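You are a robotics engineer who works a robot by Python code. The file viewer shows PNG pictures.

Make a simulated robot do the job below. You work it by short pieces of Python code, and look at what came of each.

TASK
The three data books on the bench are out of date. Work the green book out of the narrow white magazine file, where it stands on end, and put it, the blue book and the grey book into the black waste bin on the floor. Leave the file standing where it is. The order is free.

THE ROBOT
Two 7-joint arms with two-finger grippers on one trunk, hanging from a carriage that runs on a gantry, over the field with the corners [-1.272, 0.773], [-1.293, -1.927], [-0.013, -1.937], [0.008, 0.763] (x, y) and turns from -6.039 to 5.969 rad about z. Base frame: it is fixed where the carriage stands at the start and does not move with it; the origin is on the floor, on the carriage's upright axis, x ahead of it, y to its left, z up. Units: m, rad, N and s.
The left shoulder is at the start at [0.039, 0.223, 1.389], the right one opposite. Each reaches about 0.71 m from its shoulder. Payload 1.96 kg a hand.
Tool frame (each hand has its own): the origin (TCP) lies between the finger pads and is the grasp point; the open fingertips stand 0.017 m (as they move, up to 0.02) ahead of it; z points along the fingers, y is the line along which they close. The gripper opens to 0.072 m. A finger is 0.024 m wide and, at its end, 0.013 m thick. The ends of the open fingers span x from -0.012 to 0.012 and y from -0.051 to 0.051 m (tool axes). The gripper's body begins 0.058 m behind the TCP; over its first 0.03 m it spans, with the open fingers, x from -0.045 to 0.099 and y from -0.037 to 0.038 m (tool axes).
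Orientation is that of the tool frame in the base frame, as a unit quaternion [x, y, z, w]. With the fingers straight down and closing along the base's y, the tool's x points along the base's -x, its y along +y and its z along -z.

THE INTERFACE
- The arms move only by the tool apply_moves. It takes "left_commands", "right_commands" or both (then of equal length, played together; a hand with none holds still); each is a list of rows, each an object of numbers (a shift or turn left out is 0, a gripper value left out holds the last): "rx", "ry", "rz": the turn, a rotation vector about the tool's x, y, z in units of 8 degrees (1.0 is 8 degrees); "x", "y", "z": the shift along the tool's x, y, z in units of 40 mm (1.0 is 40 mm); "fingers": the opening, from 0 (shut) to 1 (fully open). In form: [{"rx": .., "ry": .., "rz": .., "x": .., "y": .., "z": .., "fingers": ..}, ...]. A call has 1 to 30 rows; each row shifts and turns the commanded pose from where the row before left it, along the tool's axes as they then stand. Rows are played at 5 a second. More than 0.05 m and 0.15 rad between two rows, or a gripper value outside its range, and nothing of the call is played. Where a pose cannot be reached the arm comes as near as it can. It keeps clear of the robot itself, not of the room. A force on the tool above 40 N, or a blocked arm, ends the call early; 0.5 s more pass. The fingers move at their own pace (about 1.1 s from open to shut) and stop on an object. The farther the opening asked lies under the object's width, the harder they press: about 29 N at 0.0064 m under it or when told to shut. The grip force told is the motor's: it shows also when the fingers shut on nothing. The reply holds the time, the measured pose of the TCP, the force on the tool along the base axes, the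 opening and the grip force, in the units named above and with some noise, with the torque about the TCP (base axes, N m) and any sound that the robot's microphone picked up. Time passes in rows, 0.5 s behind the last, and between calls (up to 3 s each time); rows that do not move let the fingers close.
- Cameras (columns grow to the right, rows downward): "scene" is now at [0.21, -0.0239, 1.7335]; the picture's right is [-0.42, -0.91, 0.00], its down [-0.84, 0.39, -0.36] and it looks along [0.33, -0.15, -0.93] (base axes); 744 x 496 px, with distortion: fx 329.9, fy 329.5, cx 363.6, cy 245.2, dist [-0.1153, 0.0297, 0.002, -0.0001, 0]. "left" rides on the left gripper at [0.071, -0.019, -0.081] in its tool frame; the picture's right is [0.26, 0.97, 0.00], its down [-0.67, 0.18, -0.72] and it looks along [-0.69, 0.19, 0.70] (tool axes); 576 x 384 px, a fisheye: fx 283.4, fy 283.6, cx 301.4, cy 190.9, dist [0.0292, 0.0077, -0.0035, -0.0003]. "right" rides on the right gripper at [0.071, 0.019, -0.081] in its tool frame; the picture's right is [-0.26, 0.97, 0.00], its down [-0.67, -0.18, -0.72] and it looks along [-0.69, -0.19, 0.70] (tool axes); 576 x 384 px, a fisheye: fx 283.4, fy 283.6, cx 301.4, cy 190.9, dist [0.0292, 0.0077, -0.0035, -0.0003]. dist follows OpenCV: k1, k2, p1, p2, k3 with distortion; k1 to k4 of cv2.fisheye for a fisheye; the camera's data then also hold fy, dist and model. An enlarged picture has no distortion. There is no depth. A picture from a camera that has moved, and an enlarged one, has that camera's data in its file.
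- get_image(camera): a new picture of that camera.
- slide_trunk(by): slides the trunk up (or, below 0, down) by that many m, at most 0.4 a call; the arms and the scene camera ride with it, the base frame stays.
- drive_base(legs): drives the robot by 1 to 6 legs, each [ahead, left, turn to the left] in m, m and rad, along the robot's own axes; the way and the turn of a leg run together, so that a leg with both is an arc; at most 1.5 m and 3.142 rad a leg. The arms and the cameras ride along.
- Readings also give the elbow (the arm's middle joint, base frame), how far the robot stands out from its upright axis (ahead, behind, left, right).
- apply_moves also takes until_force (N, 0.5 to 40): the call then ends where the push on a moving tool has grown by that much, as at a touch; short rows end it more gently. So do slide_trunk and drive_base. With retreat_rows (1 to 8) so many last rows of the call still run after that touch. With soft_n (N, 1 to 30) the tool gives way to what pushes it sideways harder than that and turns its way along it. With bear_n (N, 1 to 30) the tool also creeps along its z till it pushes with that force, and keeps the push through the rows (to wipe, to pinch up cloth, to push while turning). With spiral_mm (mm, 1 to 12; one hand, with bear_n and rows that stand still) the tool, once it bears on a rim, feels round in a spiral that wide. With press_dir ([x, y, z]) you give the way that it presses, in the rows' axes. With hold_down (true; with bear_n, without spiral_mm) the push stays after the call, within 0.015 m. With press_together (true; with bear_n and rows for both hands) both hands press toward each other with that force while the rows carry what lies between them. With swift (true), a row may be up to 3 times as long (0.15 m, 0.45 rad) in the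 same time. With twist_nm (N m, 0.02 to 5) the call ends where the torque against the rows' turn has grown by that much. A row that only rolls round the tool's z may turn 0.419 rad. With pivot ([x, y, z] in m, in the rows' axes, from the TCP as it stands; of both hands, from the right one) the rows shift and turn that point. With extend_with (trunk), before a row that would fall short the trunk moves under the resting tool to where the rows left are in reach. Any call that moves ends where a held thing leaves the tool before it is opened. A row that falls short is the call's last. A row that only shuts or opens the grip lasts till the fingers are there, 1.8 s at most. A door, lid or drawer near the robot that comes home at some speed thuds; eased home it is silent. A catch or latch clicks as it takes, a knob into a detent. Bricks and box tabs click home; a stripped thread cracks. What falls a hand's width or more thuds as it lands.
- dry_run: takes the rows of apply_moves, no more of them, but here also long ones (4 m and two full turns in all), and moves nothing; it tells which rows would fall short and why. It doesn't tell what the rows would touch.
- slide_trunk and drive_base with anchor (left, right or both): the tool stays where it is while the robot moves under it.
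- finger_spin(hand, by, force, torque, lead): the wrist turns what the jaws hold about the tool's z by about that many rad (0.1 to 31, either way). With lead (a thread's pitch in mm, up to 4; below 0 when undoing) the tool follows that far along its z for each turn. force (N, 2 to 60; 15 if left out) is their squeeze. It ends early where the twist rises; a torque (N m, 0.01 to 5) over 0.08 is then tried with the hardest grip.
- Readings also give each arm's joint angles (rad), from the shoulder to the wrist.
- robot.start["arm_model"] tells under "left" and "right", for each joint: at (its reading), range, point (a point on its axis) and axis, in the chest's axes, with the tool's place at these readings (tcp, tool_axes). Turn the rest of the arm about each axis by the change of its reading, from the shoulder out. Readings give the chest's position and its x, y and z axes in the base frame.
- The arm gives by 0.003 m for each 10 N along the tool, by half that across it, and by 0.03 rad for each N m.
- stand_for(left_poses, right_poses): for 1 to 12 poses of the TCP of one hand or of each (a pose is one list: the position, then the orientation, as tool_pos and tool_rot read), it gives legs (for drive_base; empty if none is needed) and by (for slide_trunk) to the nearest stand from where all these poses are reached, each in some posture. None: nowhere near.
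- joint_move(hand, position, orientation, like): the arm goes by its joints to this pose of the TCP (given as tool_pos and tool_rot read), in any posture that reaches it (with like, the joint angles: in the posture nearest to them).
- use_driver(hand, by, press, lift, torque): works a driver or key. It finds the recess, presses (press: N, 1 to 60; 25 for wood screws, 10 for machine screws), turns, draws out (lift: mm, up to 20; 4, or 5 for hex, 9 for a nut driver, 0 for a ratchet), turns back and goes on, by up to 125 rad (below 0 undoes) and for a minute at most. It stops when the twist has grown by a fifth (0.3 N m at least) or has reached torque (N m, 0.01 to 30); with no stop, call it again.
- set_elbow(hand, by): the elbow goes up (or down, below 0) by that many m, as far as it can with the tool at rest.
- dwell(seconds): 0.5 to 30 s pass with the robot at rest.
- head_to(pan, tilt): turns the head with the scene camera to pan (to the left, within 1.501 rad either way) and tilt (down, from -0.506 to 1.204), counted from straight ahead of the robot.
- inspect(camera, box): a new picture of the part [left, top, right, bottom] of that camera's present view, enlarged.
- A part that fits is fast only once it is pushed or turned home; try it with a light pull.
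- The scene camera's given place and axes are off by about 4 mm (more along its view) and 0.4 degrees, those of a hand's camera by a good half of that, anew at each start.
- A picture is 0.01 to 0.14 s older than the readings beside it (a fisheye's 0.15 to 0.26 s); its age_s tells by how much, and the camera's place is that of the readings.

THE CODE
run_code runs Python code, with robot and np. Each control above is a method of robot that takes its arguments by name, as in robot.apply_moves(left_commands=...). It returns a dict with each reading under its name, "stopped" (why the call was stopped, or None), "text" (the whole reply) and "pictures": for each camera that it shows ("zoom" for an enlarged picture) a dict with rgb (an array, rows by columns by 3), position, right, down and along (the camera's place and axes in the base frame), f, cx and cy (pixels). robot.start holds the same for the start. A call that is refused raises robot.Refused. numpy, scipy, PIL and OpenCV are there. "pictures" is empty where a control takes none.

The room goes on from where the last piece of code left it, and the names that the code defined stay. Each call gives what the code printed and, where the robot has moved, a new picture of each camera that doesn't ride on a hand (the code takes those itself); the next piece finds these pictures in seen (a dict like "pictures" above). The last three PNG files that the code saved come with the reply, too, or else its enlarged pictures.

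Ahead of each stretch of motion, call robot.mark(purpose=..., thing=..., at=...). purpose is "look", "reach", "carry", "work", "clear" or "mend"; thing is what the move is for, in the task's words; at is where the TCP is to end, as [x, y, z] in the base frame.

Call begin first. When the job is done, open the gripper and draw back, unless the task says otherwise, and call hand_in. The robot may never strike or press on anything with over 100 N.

Request:
begin()

```text
The code runs in /workdir/runs/start0.
time_s: 0.0
left_tool_pos: [0.2521, -0.0345, 1.0988]
left_tool_rot: [0.0, 1.0, -0.001, 0.0]
left_ft_force: [-0.3, -0.2, 0.8]
left_torque: [0.0, 0.01, -0.02]
left_gripper_width: 0.0722
left_grip_force: 0.0
left_joint angles: [1.714, -0.164, 1.23, 1.805, 1.187, -0.054, 0.386]
left_elbow: [0.2931, 0.1541, 1.4157]
right_tool_pos: [0.2015, -0.3086, 1.0826]
right_tool_rot: [0.0, 1.0, 0.0, 0.0]
right_ft_force: [-0.5, -0.5, 0.3]
right_torque: [0.0, 0.01, 0.01]
right_gripper_width: 0.0721
right_grip_force: 0.0
right_joint angles: [2.304, 0.401, -0.298, 2.478, 0.031, 0.243, -0.487]
right_elbow: [0.2343, -0.3282, 1.5255]
trunk travel left (down, up): [-0.712, 0.128]
robot x, y, heading: [-0.0015, 0.0011, -0.005]
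stands out: [0.355, 0.094, 0.281, 0.395]
chest position: [-0.0017, -0.001, 1.3887]
chest axes: [[1.0, 0.0, 0.0], [0.0, 1.0, 0.0], [0.0, 0.0, 1.0]]
head pan, tilt: [-0.438, 1.201]
at 0 s; pictures: scene
```

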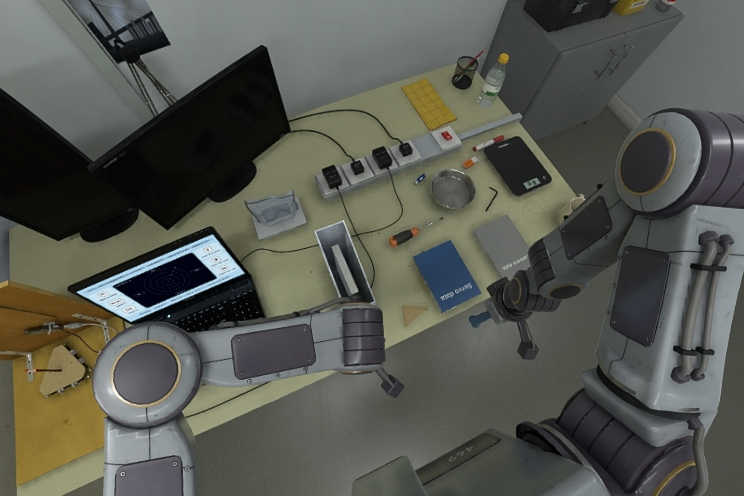

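```python
from PIL import Image
import json
print(robot.start.keys())
for k,v in robot.start.items():
    if k not in('pictures','text'): print(k,v)
p=robot.start['pictures']['scene']
print({k:v for k,v in p.items() if k!='rgb'})
z=robot.inspect(camera='scene',box=[290,190,440,330]); 
Image.fromarray(z['pictures']['zoom']['rgb']).save('z1.png')
print({k:v for k,v in z['pictures']['zoom'].items() if k!='rgb'})
l=robot.get_image(camera='left');r=robot.get_image(camera='right')
Image.fromarray(l['pictures']['left']['rgb']).save('l.png')
Image.fromarray(r['pictures']['right']['rgb']).save('r.png')
```

```text
dict_keys(['stopped', 'text', 'time_s', 'left_tool_pos', 'left_tool_rot', 'left_ft_force', 'left_torque', 'left_gripper_width', 'left_grip_force', 'left_joint angles', 'left_elbow', 'right_tool_pos', 'right_tool_rot', 'right_ft_force', 'right_torque', 'right_gripper_width', 'right_grip_force', 'right_joint angles', 'right_elbow', 'trunk travel left (down, up)', 'robot x, y, heading', 'stands out', 'chest position', 'chest axes', 'head pan, tilt', 'pictures', 'arm_model'])
stopped None
time_s 0.0
left_tool_pos [0.2521, -0.0345, 1.0988]
left_tool_rot [0.0, 1.0, -0.001, 0.0]
left_ft_force [-0.3, -0.2, 0.8]
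left_torque [0.0, 0.01, -0.02]
left_gripper_width 0.0722
left_grip_force 0.0
left_joint angles [1.714, -0.164, 1.23, 1.805, 1.187, -0.054, 0.386]
left_elbow [0.2931, 0.1541, 1.4157]
right_tool_pos [0.2015, -0.3086, 1.0826]
right_tool_rot [0.0, 1.0, 0.0, 0.0]
right_ft_force [-0.5, -0.5, 0.3]
right_torque [0.0, 0.01, 0.01]
right_gripper_width 0.0721
right_grip_force 0.0
right_joint angles [2.304, 0.401, -0.298, 2.478, 0.031, 0.243, -0.487]
right_elbow [0.2343, -0.3282, 1.5255]
trunk travel left (down, up) [-0.712, 0.128]
robot x, y, heading [-0.0015, 0.0011, -0.005]
stands out [0.355, 0.094, 0.281, 0.395]
chest position [-0.0017, -0.001, 1.3887]
chest axes [[1.0, 0.0, 0.0], [0.0, 1.0, 0.0], [0.0, 0.0, 1.0]]
head pan, tilt [-0.438, 1.201]
arm_model {'left': {'at': [1.71304, -0.16458, 1.23133, 1.80467, 1.18647, -0.05463, 0.38502], 'range': [[-1.15192, 2.96706], [-0.40143, 2.56563], [-2.56563, 2.56563], [0.03491, 2.51327], [-1.46608, 1.46608], [-2.00713, 2.00713], [-3.00197, 3.00197]], 'point': [[0.04, 0.1579, 0.0], [0.04, 0.2227, 0.0], [0.1163, 0.2099, 0.011], [0.2915, 0.1542, 0.0267], [0.2501, -0.0331, -0.0482], [0.2536, -0.0345, -0.1175], [0.2536, -0.0345, -0.1725]], 'axis': [[0.0, -1.0, 0.0], [-0.1418, 0.0, 0.9899], [-0.9765, 0.1638, -0.1399], [0.1877, 0.3286, -0.9256], [0.9254, -0.3749, 0.0546], [-0.3755, -0.9268, -0.0001], [0.0, -0.0001, 1.0]], 'slides': [False, False, False, False, False, False, False], 'tcp': [0.2536, -0.0345, -0.2905], 'tool_axes': [[-1.0, 0.0, 0.0], [0.0, 1.0, 0.0001], [0.0, 0.0001, -1.0]]}, 'right': {'at': [2.30401, 0.4009, -0.29915, 2.47767, 0.03124, 0.24243, -0.48712], 'range': [[-1.15192, 2.96706], [-0.40143, 2.56563], [-2.56563, 2.56563], [0.03491, 2.51327], [-1.46608, 1.46608], [-2.00713, 2.00713], [-3.00197, 3.00197]], 'point': [[0.04, -0.1579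, 0.0], [0.04, -0.2227, 0.0], [0.0935, -0.2532, 0.0482], [0.2336, -0.3319, 0.1387], [0.2172, -0.3159, -0.0659], [0.2025, -0.3081, -0.1332], [0.2025, -0.3081, -0.1882]], 'axis': [[0.0, -1.0, 0.0], [0.6693, 0.0, -0.743], [0.6841, -0.3903, 0.6162], [0.4744, 0.8798, 0.0306], [-0.8579, 0.4542, 0.2402], [-0.468, -0.8837, -0.0002], [0.0, 0.0003, -1.0]], 'slides': [False, False, False, False, False, False, False], 'tcp': [0.2025, -0.3081, -0.3062], 'tool_axes': [[-1.0, -0.0001, 0.0], [-0.0001, 1.0, 0.0003], [0.0, 0.0003, -1.0]]}}
{'position': array([ 0.21  , -0.0239,  1.7335]), 'right': array([-0.4236, -0.9059,  0.    ]), 'down': array([-0.8443,  0.3948, -0.3624]), 'along': array([ 0.3282, -0.1535, -0.932 ]), 'f': 329.9, 'cx': 363.6, 'cy': 245.2, 'fy': 329.5, 'dist': array([-1.153e-01,  2.970e-02,  2.000e-03, -1.000e-04,  0.000e+00]), 'model': 'radial', 'age_s': 0.106}
{'position': array([ 0.21  , -0.0239,  1.7335]), 'right': array([-0.4236, -0.9059,  0.    ]), 'down': array([-0.8443,  0.3948, -0.3624]), 'along': array([ 0.3282, -0.1535, -0.932 ]), 'f': 1163.4, 'cx': 366.8, 'cy': 197.1, 'age_s': 0.106}
at 0 s; pictures: z1.png, l.png, r.png
```

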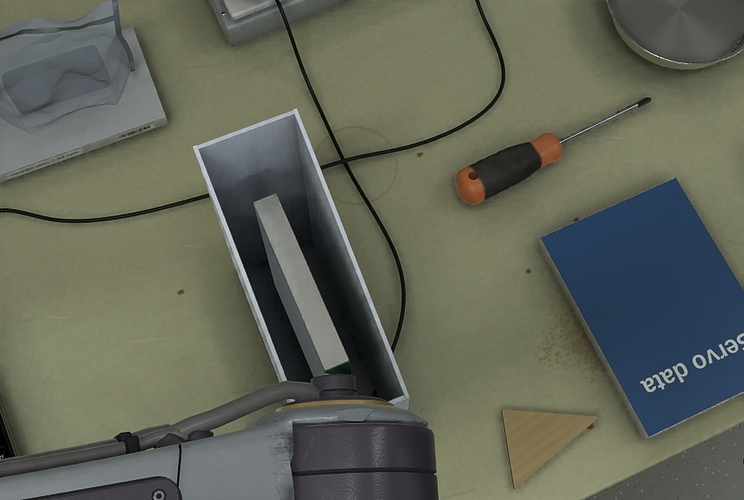

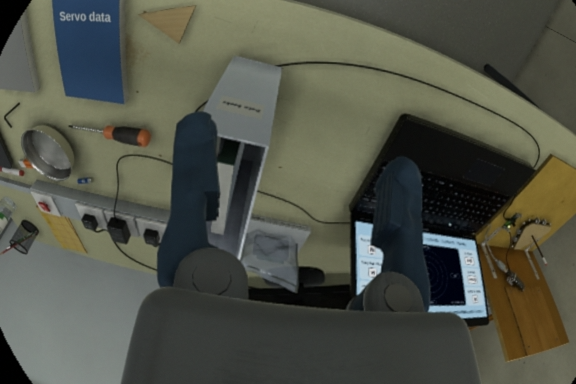

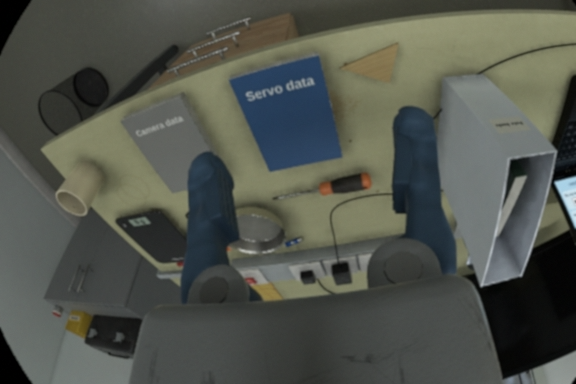

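```python
import cv2
from scipy.spatial.transform import Rotation as R
np.set_printoptions(precision=4,suppress=True)
def Rc(p): return np.array([p['right'],p['down'],p['along']]).T
def Kof(p): return np.array([[p['f'],0,p['cx']],[0,p.get('fy',p['f']),p['cy']],[0,0,1.]])
def ray(p,uv):
    uv=np.array(uv,float).reshape(-1,1,2)
    K=Kof(p)
    if 'dist' in p and p.get('model')=='radial':
        n=cv2.undistortPointsIter(uv,K,np.array(p['dist']),None,None,(3,100,1e-9))
    elif 'dist' in p and p.get('dist') is not None:
        # fisheye
        x=(uv[:,0,0]-K[0,2])/K[0,0];y=(uv[:,0,1]-K[1,2])/K[1,1]
        td=np.hypot(x,y);t=td.copy();k=p['dist']
        for i in range(50): t=td/(1+k[0]*t**2+k[1]*t**4+k[2]*t**6+k[3]*t**8)
        d=np.stack([np.sin(t)*x/td,np.sin(t)*y/td,np.cos(t)],1)
        return (Rc(p)@d[0])
    else:
        n=np.stack([(uv[:,:,0]-K[0,2])/K[0,0],(uv[:,:,1]-K[1,2])/K[1,1]],2)
    d=Rc(p)@np.array([n[0,0,0],n[0,0,1],1]);return d/np.linalg.norm(d)
def onz(p,uv,z):
    d=ray(p,uv);o=np.array(p['position']);return o+d*(z-o[2])/d[2]
def tri(*obs):
    A=np.zeros((3,3));b=np.zeros(3)
    for p,uv in obs:
        d=ray(p,uv);M=np.eye(3)-np.outer(d,d);A+=M;b+=M@p['position']
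    X=np.linalg.solve(A,b)
    e=[np.linalg.norm(np.cross(X-p['position'],ray(p,uv))) for p,uv in obs]
    return X,np.round(e,4)
def proj(p,X):
    X=np.atleast_2d(np.array(X,float));c=(X-p['position'])@Rc(p);K=Kof(p)
    if 'dist' in p and p.get('model')=='radial':
        return cv2.projectPoints(c,np.zeros(3),np.zeros(3),K,np.array(p['dist']))[0][:,0]
    if 'dist' in p:
        r=np.hypot(c[:,0],c[:,1]);t=np.arctan2(r,c[:,2]);k=p['dist'];td=t*(1+k[0]*t**2+k[1]*t**4+k[2]*t**6+k[3]*t**8)
        return np.stack([K[0,0]*td*c[:,0]/r+K[0,2],K[1,1]*td*c[:,1]/r+K[1,2]],1)
    return np.stack([K[0,0]*c[:,0]/c[:,2]+K[0,2],K[1,1]*c[:,1]/c[:,2]+K[1,2]],1)
def zoom(cam,box,name=None):
    z=robot.inspect(camera=cam,box=box)['pictures']['zoom']
    if name: Image.fromarray(z['rgb']).save(name)
    return z
def img(cam,name=None):
    z=robot.get_image(camera=cam)['pictures'][cam]
    if name: Image.fromarray(z['rgb']).save(name)
    return z
S0=img('scene');L0=img('left');R0=img('right')
print({k:v for k,v in R0.items() if k!='rgb'})
zA=zoom('scene',[305,210,395,310],'a.png')
zB=zoom('right',[420,60,576,300],'b.png')
zC=zoom('left',[170,40,330,280],'c.png')
for z in (zA,zB,zC): print({k:v for k,v in z.items() if k!='rgb'},z['rgb'].shape)
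```

```text
{'position': array([ 0.1306, -0.2887,  1.1639]), 'right': array([0.2629, 0.9648, 0.0002]), 'down': array([ 0.6744, -0.184 ,  0.7152]), 'along': array([ 0.6901, -0.1879, -0.699 ]), 'f': 283.4, 'cx': 301.4, 'cy': 190.9, 'fy': 283.6, 'dist': array([ 0.0292,  0.0077, -0.0035, -0.0003]), 'model': 'fisheye', 'age_s': 0.202}
{'position': array([ 0.21  , -0.0239,  1.7335]), 'right': array([-0.4236, -0.9059,  0.    ]), 'down': array([-0.8443,  0.3948, -0.3624]), 'along': array([ 0.3282, -0.1535, -0.932 ]), 'f': 1637.9, 'cx': 440.1, 'cy': 175.8, 'age_s': 0.106} (500, 744, 3)
{'position': array([ 0.1306, -0.2887,  1.1639]), 'right': array([0.2629, 0.9648, 0.0002]), 'down': array([ 0.6744, -0.184 ,  0.7152]), 'along': array([ 0.6901, -0.1879, -0.699 ]), 'f': 439.0, 'cx': -144.1, 'cy': 318.7, 'age_s': 0.202} (576, 576, 3)
{'position': array([ 0.1805, -0.0536,  1.1797]), 'right': array([-0.2611,  0.9653, -0.0008]), 'down': array([0.6744, 0.183 , 0.7153]), 'along': array([ 0.6906,  0.1862, -0.6989]), 'f': 590.0, 'cx': 416.7, 'cy': 370.7, 'age_s': 0.207} (576, 576, 3)
at 0 s; pictures: a.png, b.png, c.png
```

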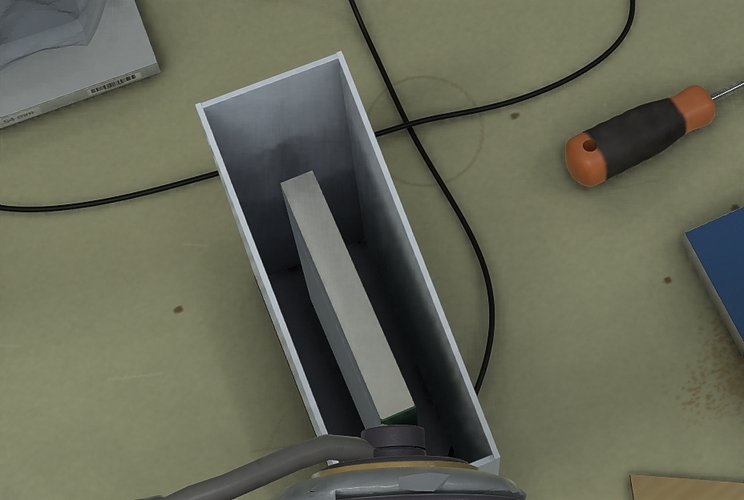

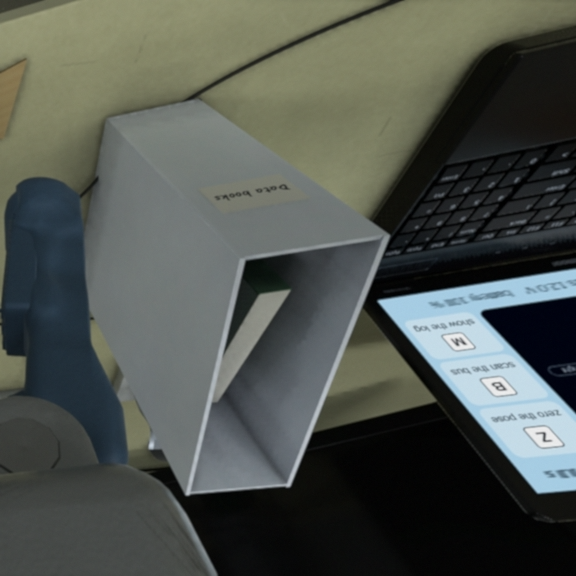

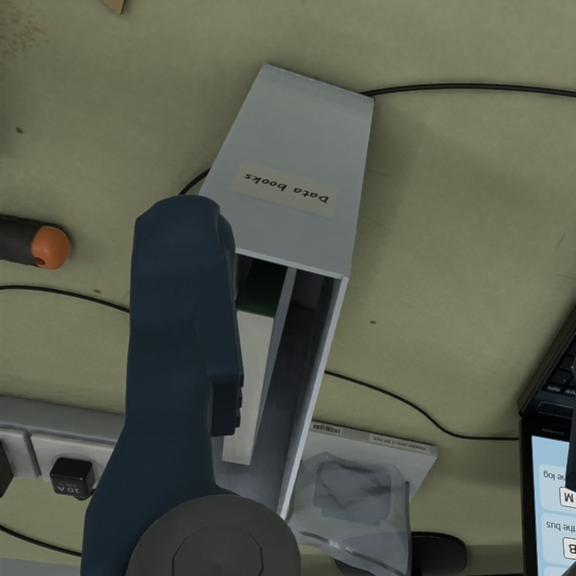

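```python
print('file FL',tri((zA,(197,104)),(zB,(290,487))))
print('file FR',tri((zA,(341,52)),(zB,(187,495))))
print('file NR',tri((zA,(499,457)),(zB,(242,257))))
print('file NL',tri((zC,(349,277)),(zB,(389,236))))
print('file bNL',tri((zC,(374,97)),(zB,(197,98))))
print('file bNR',tri((zC,(265,65)),(zB,(106,118))))
print('book NL',tri((zA,(381,420)),(zB,(291,289)),(zC,(274,317))))
print('book NR',tri((zA,(414,406)),(zB,(259,293))))
print('book FL',tri((zA,(281,183)),(zC,(250,464))))
print('book FR',tri((zA,(313,171)),(zC,(223,461))))
zD=zoom('scene',[400,200,560,330],'a.png')
zE=zoom('right',[100,20,360,210],'b.png')
zF=zoom('right',[10,20,190,170],'c.png')
```

```text
file FL (array([ 0.5434, -0.0518,  1.0192]), array([0.0006, 0.0006]))
file FR (array([ 0.5396, -0.1249,  1.019 ]), array([0.0006, 0.0006]))
file NR (array([ 0.34  , -0.1154,  0.9618]), array([0.0005, 0.0005]))
file NL (array([ 0.3452, -0.0411,  0.9613]), array([0.0001, 0.0001]))
file bNL (array([ 0.3409, -0.0409,  0.763 ]), array([0., 0.]))
file bNR (array([ 0.3389, -0.1145,  0.7631]), array([0.0006, 0.0006]))
book NL (array([ 0.3815, -0.0724,  0.9573]), array([0.0003, 0.0004, 0.0006]))
book NR (array([ 0.381 , -0.0899,  0.9561]), array([0.0001, 0.0001]))
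book FL (array([ 0.5149, -0.0764,  0.9549]), array([0.0007, 0.0007]))
book FR (array([ 0.5134, -0.0934,  0.9567]), array([0.0009, 0.0009]))
at 0 s; pictures: a.png, b.png, c.png
```

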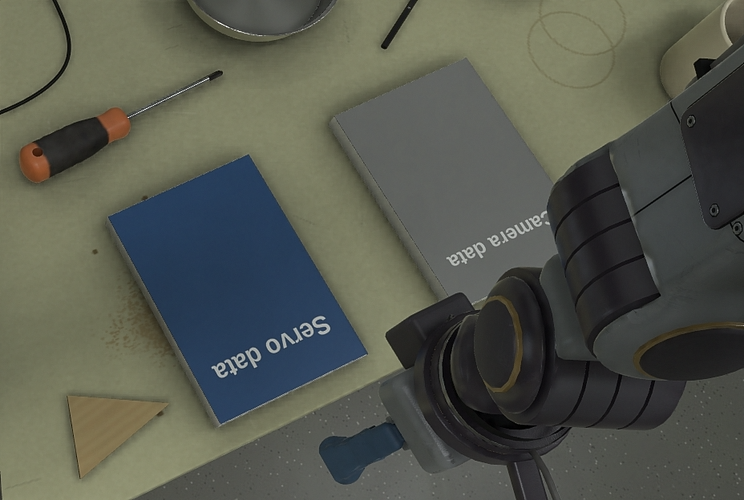

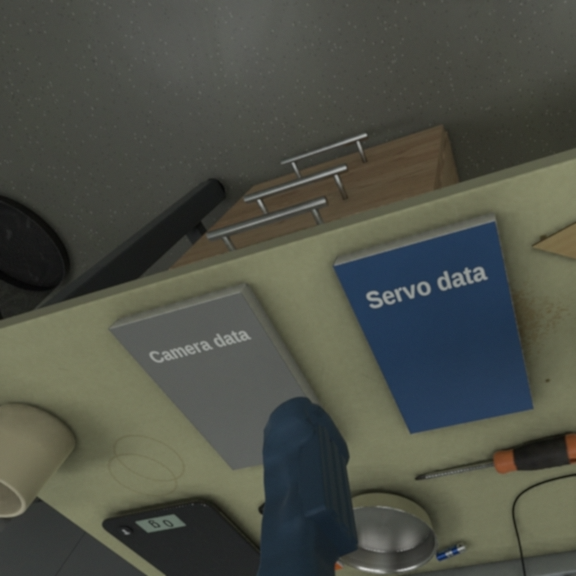

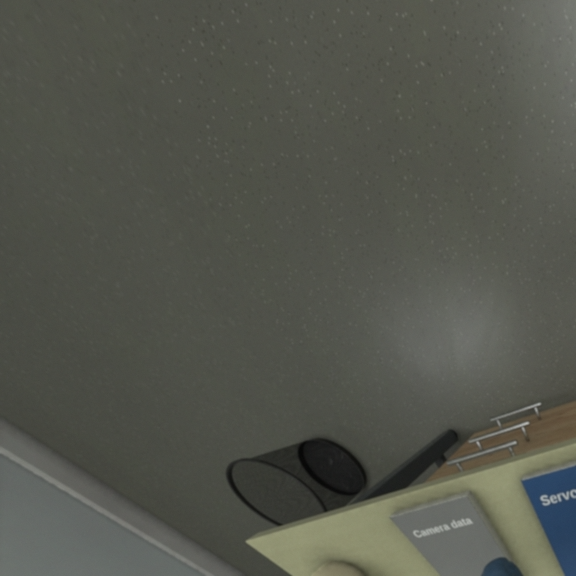

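```python
print('blue NL',tri((zD,(220,423)),(zE,(496,222))))
print('blue NR',tri((zD,(367,354)),(zE,(334,266))))
print('blue FL',tri((zD,(109,217)),(zE,(533,409))))
print('blue FR',tri((zD,(249,154)),(zE,(411,433))))
print('grey FR',tri((zD,(467,58)),(zE,(233,470))))
print('tri tip',tri((zD,(168,404)),(zE,(533,246))))
for uv in [(111,327),(243,291),(233,470)]: print('grey',onz(zE,uv,0.782))
for uv in [(333,117),(467,58)]: print('grey',onz(zD,uv,0.782))
for uv in [(0,327),(290,241),(576,158)]: print('edge',onz(zE,uv,0.763))
for uv in [(135,499),(385,378)]: print('edge',onz(zD,uv,0.763))
print('corner',onz(zF,(246,541),0.763))
for uv in [(333,466),(300,452),(366,482),(320,438),(346,494)]: print('bin bottom',onz(zF,uv,0.0))
for h in (0.25,0.3,0.35):
  for uv in [(229,470),(245,459),(326,508),(280,522)]: print('bin top',h,onz(zF,uv,h))
zG=zoom('right',[30,55,130,145],'c.png')
```

```text
blue NL (array([ 0.2595, -0.2985,  0.7859]), array([0.0001, 0.0001]))
blue NR (array([ 0.2572, -0.4299,  0.7881]), array([0.0007, 0.0007]))
blue FL (array([ 0.4462, -0.3011,  0.7829]), array([0.0004, 0.0004]))
blue FR (array([ 0.4461, -0.4345,  0.7814]), array([0.0016, 0.0016]))
grey FR (array([ 0.4443, -0.6529,  0.7826]), array([0.0017, 0.0017]))
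tri tip (array([ 0.2911, -0.2739,  0.768 ]), array([0.0001, 0.0001]))
grey [ 0.2565 -0.6463  0.782 ]
grey [ 0.2581 -0.5142  0.782 ]
grey [ 0.4448 -0.6514  0.782 ]
grey [ 0.4454 -0.5188  0.782 ]
grey [ 0.4439 -0.6552  0.782 ]
edge [ 0.2356 -0.7636  0.763 ]
edge [ 0.2374 -0.4639  0.763 ]
edge [ 0.2398 -0.2336  0.763 ]
edge [ 0.2377 -0.2157  0.763 ]
edge [ 0.2357 -0.4439  0.763 ]
corner [ 0.2362 -0.9383  0.763 ]
bin bottom [ 0.2686 -1.4304  0.    ]
bin bottom [ 0.1934 -1.5061  0.    ]
bin bottom [ 0.356  -1.3562  0.    ]
bin bottom [ 0.1756 -1.3842  0.    ]
bin bottom [ 0.3755 -1.4835  0.    ]
bin top 0.25 [ 0.1612 -1.5172  0.25  ]
bin top 0.25 [ 0.1504 -1.43    0.25  ]
bin top 0.25 [ 0.3451 -1.3404  0.25  ]
bin top 0.25 [ 0.344  -1.5553  0.25  ]
bin top 0.3 [ 0.1596 -1.45    0.3   ]
bin top 0.3 [ 0.1493 -1.3675  0.3   ]
bin top 0.3 [ 0.3334 -1.2829  0.3   ]
bin top 0.3 [ 0.3323 -1.486   0.3   ]
bin top 0.35 [ 0.1579 -1.3828  0.35  ]
bin top 0.35 [ 0.1483 -1.3051  0.35  ]
bin top 0.35 [ 0.3216 -1.2253  0.35  ]
bin top 0.35 [ 0.3206 -1.4167  0.35  ]
at 0 s; pictures: c.png
```

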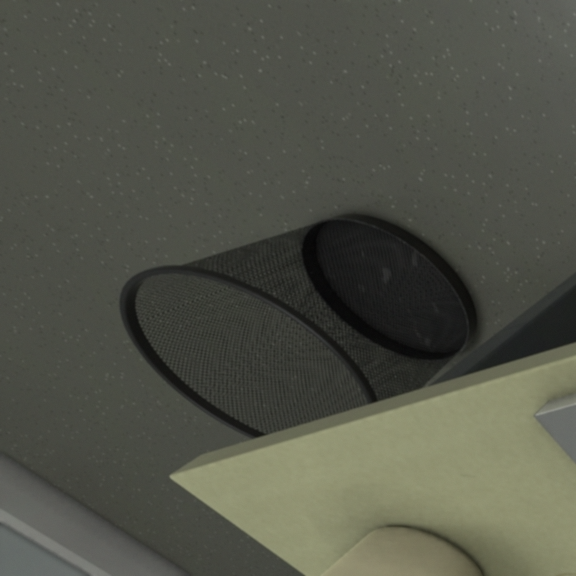

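```python
from scipy.optimize import least_squares
def circ(P):
    P=np.array(P)[:,:2]
    r=least_squares(lambda c:np.linalg.norm(P-c[:2],axis=1)-c[2],[*P.mean(0),0.1]);return r.x,np.abs(r.fun).max()
bot=[(304,248),(315,224),(350,215),(400,229),(445,265),(474,310),(469,343),(435,359),(385,347),(335,310),(312,278)]
top=[(121,300),(135,274),(175,265),(230,277),(290,306),(345,353),(374,395),(245,434),(190,402),(145,355)]
print(circ([onz(zG,u,0.005) for u in bot]))
for h in (0.22,0.24,0.26,0.28,0.3): print(h,circ([onz(zG,u,h) for u in top]))
zoom('scene',[455,270,565,370],'a.png')
zoom('scene',[480,120,700,300],'b.png')
zoom('left',[140,90,460,340],'c.png')
```

```text
(array([ 0.2764, -1.4322,  0.1138]), np.float64(0.004275520719633705))
0.22 (array([ 0.2861, -1.5009,  0.143 ]), np.float64(0.003704700146764911))
0.24 (array([ 0.2828, -1.4753,  0.1399]), np.float64(0.0036262024217129374))
0.26 (array([ 0.2795, -1.4496,  0.1369]), np.float64(0.0035477046948477198))
0.28 (array([ 0.2762, -1.4239,  0.1339]), np.float64(0.0034692069698021855))
0.3 (array([ 0.2729, -1.3982,  0.1308]), np.float64(0.0033907092457017285))
at 0 s; pictures: a.png, b.png, c.png
```

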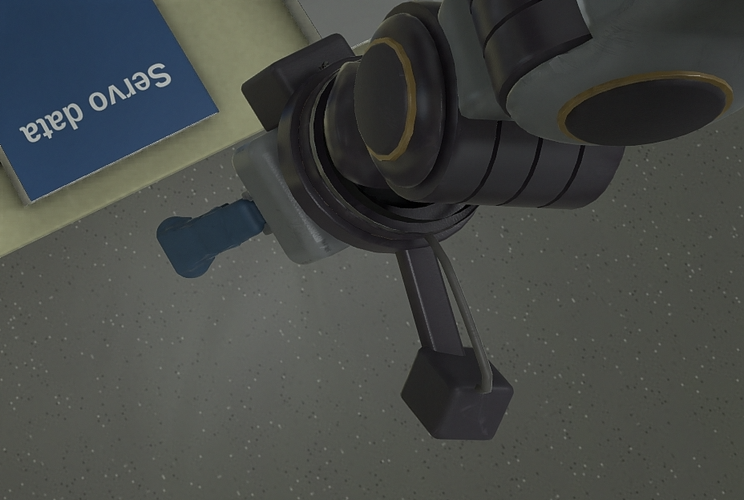

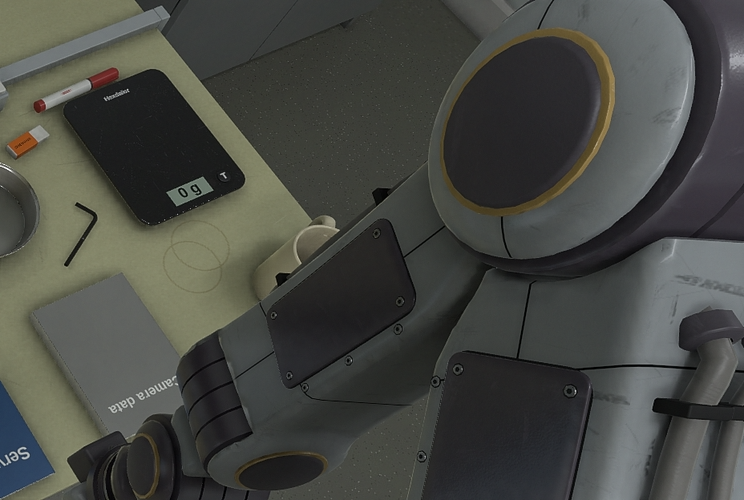

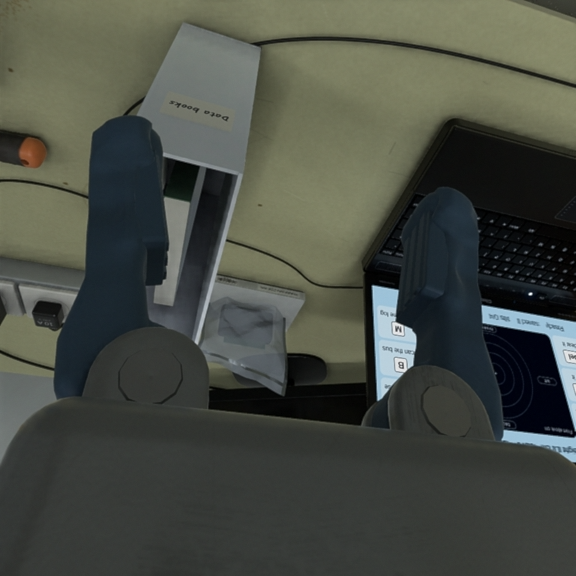

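```python
zH=zoom('left',[140,90,460,340])
st=robot.start
def pose(s,h): return np.array(s[h+'_tool_pos']),R.from_quat(s[h+'_tool_rot'])
P,Q=pose(st,'left')
def ontoolx(p,uv,x):
    o=Q.inv().apply(p['position']-P);d=Q.inv().apply(ray(p,uv));return o+d*(x-o[0])/d[0]
for x in (0.012,0.016,0.02):
    print(x,[ontoolx(zH,u,x) for u in [(150,375),(447,412)]])
for u in [(120,116),(93,135),(88,200),(85,270),(65,320),(55,365),(60,395),(160,150),(165,250),(148,250),(150,320)]: print(u,ontoolx(zH,u,0.012),ontoolx(zH,u,0.0))
for u in [(445,187),(475,210),(480,290),(485,340),(503,420)]: print(u,ontoolx(zH,u,0.012),ontoolx(zH,u,0.0))
AM=st['arm_model']
def fk(h,q,full=False):
    m=AM[h];Rm=np.eye(3);t=np.zeros(3);pts=[]
    for i in range(7):
        a=np.array(m['axis'][i]);p=np.array(m['point'][i]);pts.append(Rm@p+t)
        Ri=R.from_rotvec(a/np.linalg.norm(a)*(q[i]-m['at'][i])).as_matrix()
        t=t+Rm@(p-Ri@p);Rm=Rm@Ri
    tcp=Rm@np.array(m['tcp'])+t;Rt=Rm@np.array(m['tool_axes']).T
    return (tcp,Rt,pts) if full else (tcp,Rt)
for h in ('left','right'):
    print(h,fk(h,np.zeros(7),True))
```

```text
0.012 [array([ 0.012 , -0.024 , -0.0531]), array([ 0.012 ,  0.0234, -0.0534])]
0.016 [array([ 0.016 , -0.0237, -0.0549]), array([ 0.016 ,  0.0206, -0.0553])]
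0.02 [array([ 0.02  , -0.0234, -0.0568]), array([ 0.02  ,  0.0177, -0.0571])]
(120, 116) [ 0.012  -0.0454  0.01  ] [ 0.     -0.0507  0.0283]
(93, 135) [ 0.012  -0.0485  0.0002] [ 0.     -0.0544  0.0166]
(88, 200) [ 0.012  -0.043  -0.0203] [ 0.     -0.0478 -0.008 ]
(85, 270) [ 0.012  -0.0382 -0.0365] [ 0.     -0.042  -0.0276]
(65, 320) [ 0.012  -0.0379 -0.0462] [ 0.     -0.0416 -0.0392]
(55, 365) [ 0.012  -0.0367 -0.0532] [ 0.     -0.0402 -0.0477]
(60, 395) [ 0.012  -0.0346 -0.0572] [ 0.     -0.0377 -0.0524]
(160, 150) [ 0.012  -0.034   0.0001] [ 0.     -0.0369  0.0164]
(165, 250) [ 0.012  -0.0268 -0.0293] [ 0.     -0.0283 -0.0189]
(148, 250) [ 0.012  -0.0297 -0.03  ] [ 0.     -0.0318 -0.0197]
(150, 320) [ 0.012  -0.0261 -0.0441] [ 0.     -0.0274 -0.0368]
(445, 187) [0.012  0.0419 0.0114] [0.     0.0542 0.03  ]
(475, 210) [0.012  0.0487 0.0037] [0.     0.0624 0.0207]
(480, 290) [ 0.012   0.0398 -0.0252] [ 0.      0.0517 -0.014 ]
(485, 340) [ 0.012   0.0362 -0.0381] [ 0.      0.0474 -0.0295]
(503, 420) [ 0.012   0.0339 -0.0537] [ 0.      0.0446 -0.0482]
left (array([ 0.0401,  0.2228, -0.707 ]), array([[-1.    ,  0.0003,  0.    ],
       [ 0.0003,  1.    ,  0.    ],
       [-0.    ,  0.    , -1.    ]]), [array([0.04  , 0.1579, 0.    ]), array([0.04  , 0.2227, 0.    ]), array([ 0.0401,  0.2227, -0.0781]), array([ 0.0123,  0.2228, -0.2606]), array([ 0.0401,  0.2228, -0.4646]), array([ 0.0401,  0.2228, -0.534 ]), array([ 0.0401,  0.2228, -0.589 ])])
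right (array([ 0.0401, -0.2227, -0.7068]), array([[-1.    , -0.    , -0.0001],
       [-0.    ,  1.    , -0.0001],
       [ 0.0001, -0.0001, -1.    ]]), [array([ 0.04  , -0.1579,  0.    ]), array([ 0.04  , -0.2227,  0.    ]), array([ 0.04  , -0.2227, -0.0782]), array([ 0.0123, -0.2227, -0.2605]), array([ 0.04  , -0.2227, -0.4645]), array([ 0.0401, -0.2227, -0.5338]), array([ 0.0401, -0.2227, -0.5888])])
at 0 s; pictures: 018_zoom.png
```

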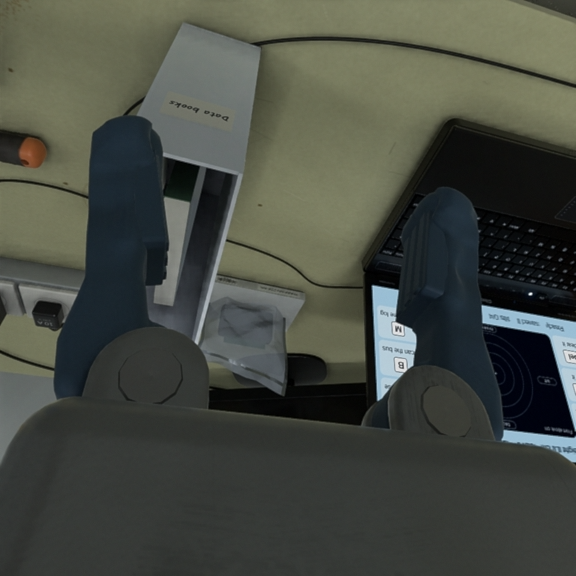

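```python
from scipy.spatial.transform import Slerp, RotationSpline
from scipy.interpolate import CubicSpline, PchipInterpolator
DOWN=R.from_quat([0,1,0,0])
def Rz(d): return R.from_euler('z',d,degrees=True)
def Ry(d): return R.from_euler('y',d,degrees=True)
def Rx(d): return R.from_euler('x',d,degrees=True)
def path(wps,n=None,vmax=0.04,wmax=0.12,ease=True):
    """wps: list of (pos,Rot); smooth path sampled to n steps"""
    Ps=np.array([w[0] for w in wps],float);Qs=R.concatenate([w[1] for w in wps])
    d=[max(np.linalg.norm(Ps[i+1]-Ps[i])/vmax,(Qs[i].inv()*Qs[i+1]).magnitude()/wmax,1e-3) for i in range(len(wps)-1)]
    s=np.r_[0,np.cumsum(d)]
    fp=PchipInterpolator(s,Ps) ; fq=Slerp(s,Qs)
    if n is None: n=int(np.ceil(s[-1]))+(2 if ease else 0)
    w=np.ones(n)
    if ease and n>=4: w[0]=w[-1]=0.35; w[1]=w[-2]=0.75
    t=np.clip(np.r_[0,np.cumsum(w)]/w.sum()*s[-1],0,s[-1])
    return [(fp(x),fq(x)) for x in t]
def rows(pp,f=None):
    out=[]
    for i in range(1,len(pp)):
        (p0,q0),(p1,q1)=pp[i-1],pp[i]
        d=q0.inv().apply(p1-p0)/0.04;r=(q0.inv()*q1).as_rotvec()/np.radians(8)
        row=dict(x=float(d[0]),y=float(d[1]),z=float(d[2]),rx=float(r[0]),ry=float(r[1]),rz=float(r[2]))
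        if f is not None:
            v=f(i/(len(pp)-1)) if callable(f) else f
            if v is not None: row['fingers']=float(v)
        out.append(row)
    return out
def show(s,hs=('left','right')):
    print('t',s['time_s'],'stopped',s['stopped'])
    for h in hs:
        print(h,*[s[h+k] for k in ('_tool_pos','_tool_rot','_ft_force','_torque','_gripper_width','_grip_force')]); print('   q',s[h+'_joint angles'],'elb',s[h+'_elbow'])
    print({k:s[k] for k in s if not k.startswith(('left','right')) and k not in('text','pictures','time_s','stopped','chest axes','arm_model')})
def ik(h,p,Q,q0,chest,it=200,center=0.05):
    rng=np.array(AM[h]['range']);q=np.array(q0,float);mid=rng.mean(1);hw=(rng[:,1]-rng[:,0])/2
    def err(q):
        t,Rt=fk(h,q);return np.r_[(p-chest)-t,0.25*R.from_matrix(Q.as_matrix()@Rt.T).as_rotvec()]
    for i in range(it):
        e=err(q);J=np.array([(e-err(q+1e-5*np.eye(7)[j]))/1e-5 for j in range(7)]).T
        Ji=J.T@np.linalg.inv(J@J.T+1e-4*np.eye(6))
        dq=Ji@e-(np.eye(7)-np.linalg.pinv(J)@J)@(center*((q-mid)/hw)**3)
        q=np.clip(q+np.clip(dq,-.2,.2),rng[:,0]+.02,rng[:,1]-.02)
        if np.linalg.norm(e)<2e-4 and i>3: break
    return q,np.linalg.norm(err(q))
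def track(h,pp,q,chest,every=3):
    for i,(p,Q) in enumerate(pp):
        q,e=ik(h,p,Q,q,np.array(chest),it=30)
        if i%every==0 or i==len(pp)-1: print(i,np.round(p,3),np.round(q,2),round(e,4),'elb',np.round(fk(h,q,True)[2][3]+chest,3))
    return q
QG=Rz(-2.3)*Ry(-5)*DOWN
print(QG.as_matrix())
G=np.array([0.436,-0.0827,0.947])
pp=path([pose(st,'right'),(G+[0,0,0.085],QG)])+path([(G+[0,0,0.085],QG),(G,QG)])[1:]+path([(G,QG),(G+[0,0,0.28],QG)])[1:]
track('right',pp,st['right_joint angles'],st['chest position'])
print(len(pp))
print(robot.dry_run(right_commands=rows(pp))['text'])
```

```text
[[-0.9954  0.0401  0.0871]
 [ 0.04    0.9992 -0.0035]
 [-0.0872  0.     -0.9962]]
0 [ 0.202 -0.309  1.083] [ 2.3   0.4  -0.3   2.48  0.03  0.24 -0.48] 0.0 elb [ 0.232 -0.332  1.528]
3 [ 0.255 -0.257  1.071] [ 2.21  0.24 -0.01  2.34  0.13  0.17 -0.17] 0.0 elb [ 0.258 -0.287  1.517]
6 [ 0.331 -0.183  1.055] [ 2.07  0.1   0.27  2.02  0.29 -0.02  0.05] 0.0 elb [ 0.279 -0.242  1.49 ]
9 [ 0.408 -0.11   1.038] [ 1.88 -0.05  0.44  1.56  0.44 -0.24  0.08] 0.0 elb [ 0.293 -0.199  1.444]
12 [ 0.436 -0.083  1.023] [ 1.75 -0.12  0.5   1.31  0.51 -0.32  0.03] 0.0 elb [ 0.296 -0.18   1.411]
15 [ 0.436 -0.083  0.956] [ 1.5  -0.15  0.47  1.04  0.51 -0.31 -0.06] 0.0 elb [ 0.291 -0.171  1.346]
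18 [ 0.436 -0.083  0.99 ] [ 1.61 -0.1   0.55  1.18  0.58 -0.28 -0.07] 0.0 elb [ 0.297 -0.183  1.375]
21 [ 0.436 -0.083  1.106] [ 1.95  0.01  0.7   1.47  0.73 -0.37 -0.04] 0.0 elb [ 0.288 -0.208  1.465]
24 [ 0.436 -0.083  1.213] [ 2.21  0.06  0.79  1.54  0.84 -0.57 -0.06] 0.0 elb [ 0.259 -0.22   1.53 ]
25 [ 0.436 -0.083  1.227] [ 2.25  0.06  0.79  1.54  0.86 -0.61 -0.07] 0.0 elb [ 0.254 -0.22   1.537]
26
every row is in reach
at 0 s; pictures: scene
```

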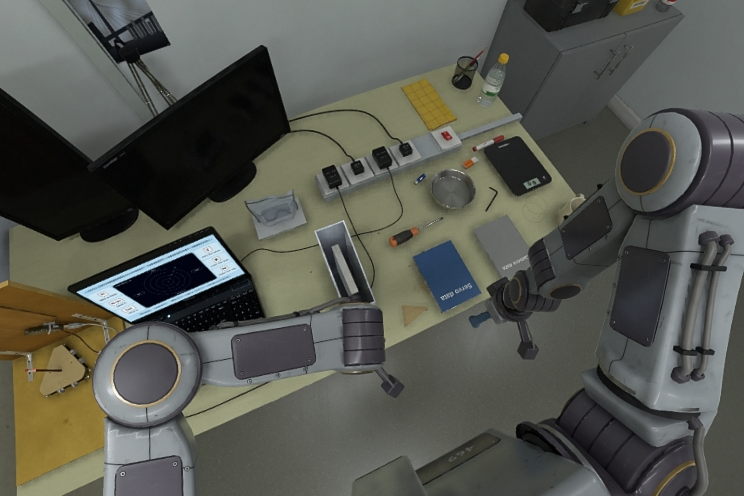

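```python
def QL(p): return Ry(-p)*Rz(-90)*DOWN
pre=G+[0,0,0.082]
robot.mark(purpose='reach',thing='green book',at=G.tolist())
n=16
pr=path([pose(st,'right'),(np.array([0.40,-0.17,1.07]),QG),(pre,QG)],n=n)
pl=path([pose(st,'left'),(np.array([0.33,0.19,1.14]),QL(35))],n=n)
rl=rows(pl,0.0);rr=rows(pr,0.47)
print(robot.dry_run(left_commands=rl,right_commands=rr)['text'])
s=robot.apply_moves(left_commands=rl,right_commands=rr);show(s)
R1=img('right','r.png')
z1=zoom('right',[190,60,420,290],'a.png')
```

```text
every row is in reach
t 3.8 stopped None
left [0.3283, 0.1899, 1.1414] [0.673, 0.675, 0.214, 0.211] [0.2, 0.7, 0.2] [0.0, 0.0, 0.02] 0.0001 25.0
   q [2.063, 0.518, 0.737, 2.491, 1.021, 0.745, -1.34] elb [0.2563, 0.3344, 1.4824]
right [0.4369, -0.0834, 1.0287] [0.02, 0.999, -0.002, 0.043] [0.5, 0.4, 1.9] [0.0, 0.01, 0.01] 0.0339 0.0
   q [1.831, -0.225, 0.293, 1.361, 0.272, -0.374, 0.209] elb [0.29, -0.1542, 1.43]
{'trunk travel left (down, up)': [-0.712, 0.128], 'robot x, y, heading': [-0.0015, 0.0011, -0.005], 'stands out': [0.478, 0.094, 0.406, 0.284], 'chest position': [-0.0017, -0.001, 1.3887], 'head pan, tilt': [-0.438, 1.201]}
at 4 s; pictures: scene, r.png, a.png
```

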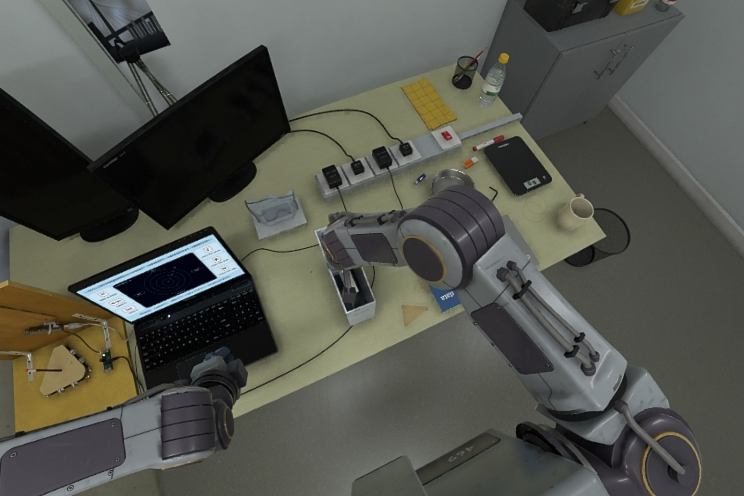

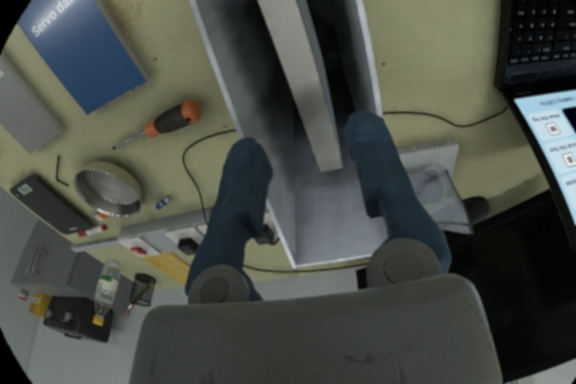

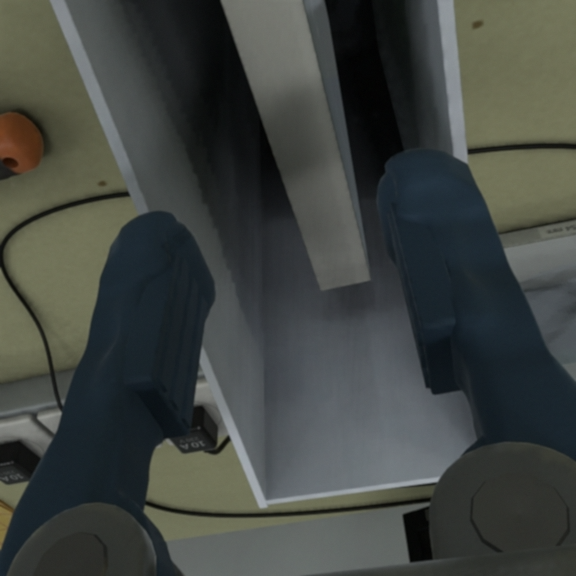

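```python
P,Q=pose(s,'right')
def onplane(p,uv,p0,n):
    d=ray(p,uv);o=np.array(p['position']);n=np.array(n);return o+d*((np.array(p0)-o)@n)/(d@n)
def T(X): return Q.inv().apply(X-P)
rn=[-0.0575/0.2,0,1];r0=[0.3425,-0.078,0.9615]
for nm,u in [('R in',(76,0)),('R in',(149,208)),('R in',(266,500)),('L in',(438,0)),('L in',(451,148)),('R out',(62,0)),('L out',(454,0))]:
    X=onplane(z1,u,r0,rn);print(nm,X,T(X))
for nm,u in [('bR',(220,0)),('bR',(321,290)),('bL',(303,0)),('bL',(370,280))]:
    X=onz(z1,u,0.9565);print(nm,X,T(X))
print(tri((zA,(313,171)),(zC,(223,461)),(z1,(321,290))),tri((zA,(281,183)),(zC,(250,464)),(z1,(370,280))))
print(tri((zA,(341,52)),(zB,(187,495)),(z1,(260,507))))
for u in [(150,212),(112,245),(95,320),(70,390),(45,455),(5,540),(175,245),(130,385),(430,150),(470,170),(510,260),(550,350),(575,385),(395,190),(420,340)]: print(u,ontoolx(z1,u,0.012))
zoom('scene',[555,180,645,280],'b.png')
```

```text
R in [ 0.3973 -0.1115  0.9773] [ 0.0427 -0.0295  0.048 ]
R in [ 0.4387 -0.1154  0.9891] [ 0.0004 -0.0318  0.0397]
R in [ 0.5365 -0.1201  1.0173] [-0.0997 -0.0326  0.0201]
L in [ 0.4162 -0.0464  0.9827] [0.026  0.0363 0.0439]
L in [ 0.4434 -0.0481  0.9905] [-0.0018  0.0356  0.0384]
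R out [ 0.3966 -0.1141  0.9771] [ 0.0433 -0.0322  0.0482]
L out [ 0.417  -0.0436  0.9829] [0.0253 0.0391 0.0437]
bR [ 0.4137 -0.0894  0.9565] [ 0.0291 -0.0067  0.07  ]
bR [ 0.5122 -0.0915  0.9565] [-0.0691 -0.005   0.0784]
bL [ 0.4194 -0.0718  0.9565] [0.0241 0.0111 0.0704]
bL [ 0.5128 -0.0748  0.9565] [-0.069   0.0118  0.0784]
(array([ 0.5136, -0.0929,  0.9559]), array([0.0015, 0.0006, 0.0013])) (array([ 0.515 , -0.0759,  0.9547]), array([0.0012, 0.0002, 0.001 ]))
(array([ 0.5404, -0.1243,  1.018 ]), array([0.0012, 0.0005, 0.0011]))
(150, 212) [ 0.012  -0.0234  0.0189]
(112, 245) [ 0.012  -0.0297  0.0109]
(95, 320) [ 0.012  -0.0288 -0.0088]
(70, 390) [ 0.012  -0.0296 -0.023 ]
(45, 455) [ 0.012  -0.0306 -0.0339]
(5, 540) [ 0.012  -0.0326 -0.0456]
(175, 245) [ 0.012  -0.0168  0.0065]
(130, 385) [ 0.012  -0.02   -0.0242]
(430, 150) [0.012  0.0289 0.0173]
(470, 170) [0.012  0.0338 0.0087]
(510, 260) [ 0.012   0.0342 -0.0143]
(550, 350) [ 0.012   0.0345 -0.0309]
(575, 385) [ 0.012   0.0356 -0.0365]
(395, 190) [0.012  0.0216 0.0079]
(420, 340) [ 0.012   0.0203 -0.0257]
at 4 s; pictures: b.png
```

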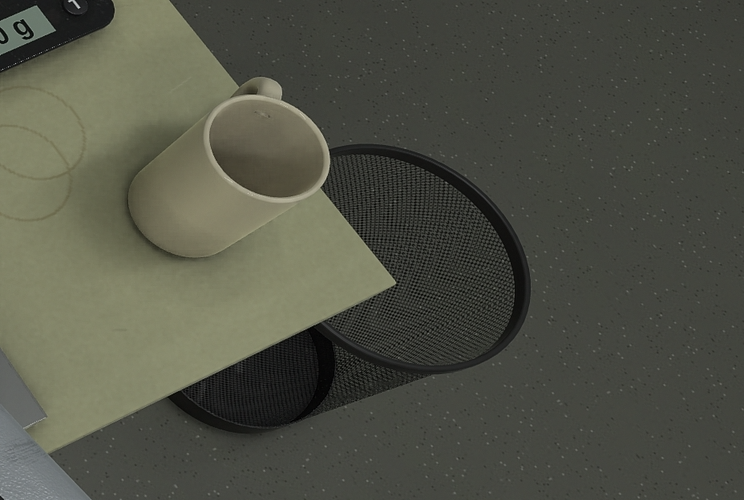

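```python
zBin=zoom('scene',[555,180,645,280])
G=np.array([0.439,-0.0823,0.949])
robot.mark(purpose='reach',thing='green book',at=G.tolist())
rr=rows(path([pose(s,'right'),(G,QG)],n=6),0.42)
s=robot.apply_moves(right_commands=rr,until_force=5);show(s,['right'])
if s['stopped'] is None:
    s=robot.apply_moves(right_commands=[dict(fingers=0.0)]);show(s,['right'])
R1=img('right','r.png')
z1=zoom('right',[190,60,420,290],'a.png')
```

```text
t 7.5 stopped None
right [0.4365, -0.0807, 0.9497] [0.019, 0.999, -0.002, 0.043] [-0.1, 0.1, -0.9] [0.04, 0.0, 0.01] 0.0301 0.1
   q [1.52, -0.267, 0.206, 1.049, 0.262, -0.375, 0.178] elb [0.286, -0.1503, 1.3489]
{'trunk travel left (down, up)': [-0.712, 0.128], 'robot x, y, heading': [-0.0015, 0.0011, -0.005], 'stands out': [0.479, 0.094, 0.406, 0.285], 'chest position': [-0.0016, -0.001, 1.3887], 'head pan, tilt': [-0.438, 1.201]}
t 8.6 stopped None
right [0.4365, -0.0808, 0.9495] [0.019, 0.999, -0.002, 0.044] [0.1, 0.4, 0.4] [-0.03, 0.01, 0.0] 0.0179 28.9
   q [1.518, -0.267, 0.206, 1.047, 0.262, -0.374, 0.178] elb [0.2882, -0.1484, 1.3496]
{'trunk travel left (down, up)': [-0.712, 0.128], 'robot x, y, heading': [-0.0015, 0.0011, -0.005], 'stands out': [0.479, 0.094, 0.406, 0.285], 'chest position': [-0.0017, -0.001, 1.3887], 'head pan, tilt': [-0.438, 1.201]}
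at 9 s; pictures: scene, r.png, a.png
```

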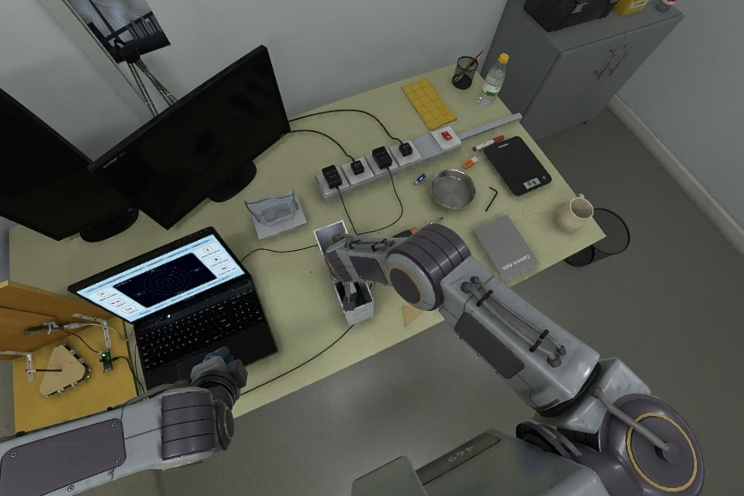

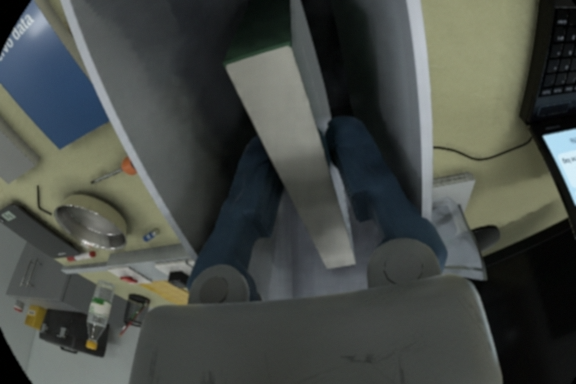

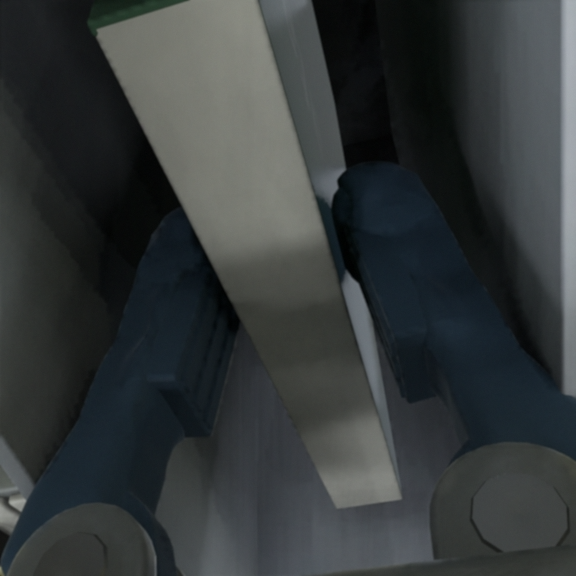

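```python
P,Q=pose(s,'right');Pg,Qg=P.copy(),Q
Rg=R1
top=P+[0,0,0.285]
robot.mark(purpose='work',thing='green book',at=top.tolist())
s=robot.apply_moves(right_commands=rows(path([(P,Q),(top,Q)],vmax=0.02)));show(s,['right'])
R1=img('right','r.png')
zoom('scene',[290,190,440,340],'a.png')
L1=img('left','l.png')
```

```text
t 12.4 stopped None
right [0.4379, -0.0817, 1.2352] [0.019, 0.999, -0.002, 0.043] [0.0, 0.0, -3.3] [-0.01, 0.06, 0.0] 0.0179 29.3
   q [2.429, -0.127, 0.438, 1.6, 0.309, -0.738, 0.225] elb [0.225, -0.1773, 1.5679]
{'trunk travel left (down, up)': [-0.712, 0.128], 'robot x, y, heading': [-0.0015, 0.0011, -0.005], 'stands out': [0.479, 0.094, 0.406, 0.28], 'chest position': [-0.0018, -0.001, 1.3887], 'head pan, tilt': [-0.438, 1.201]}
at 12 s; pictures: scene, r.png, a.png, l.png
```

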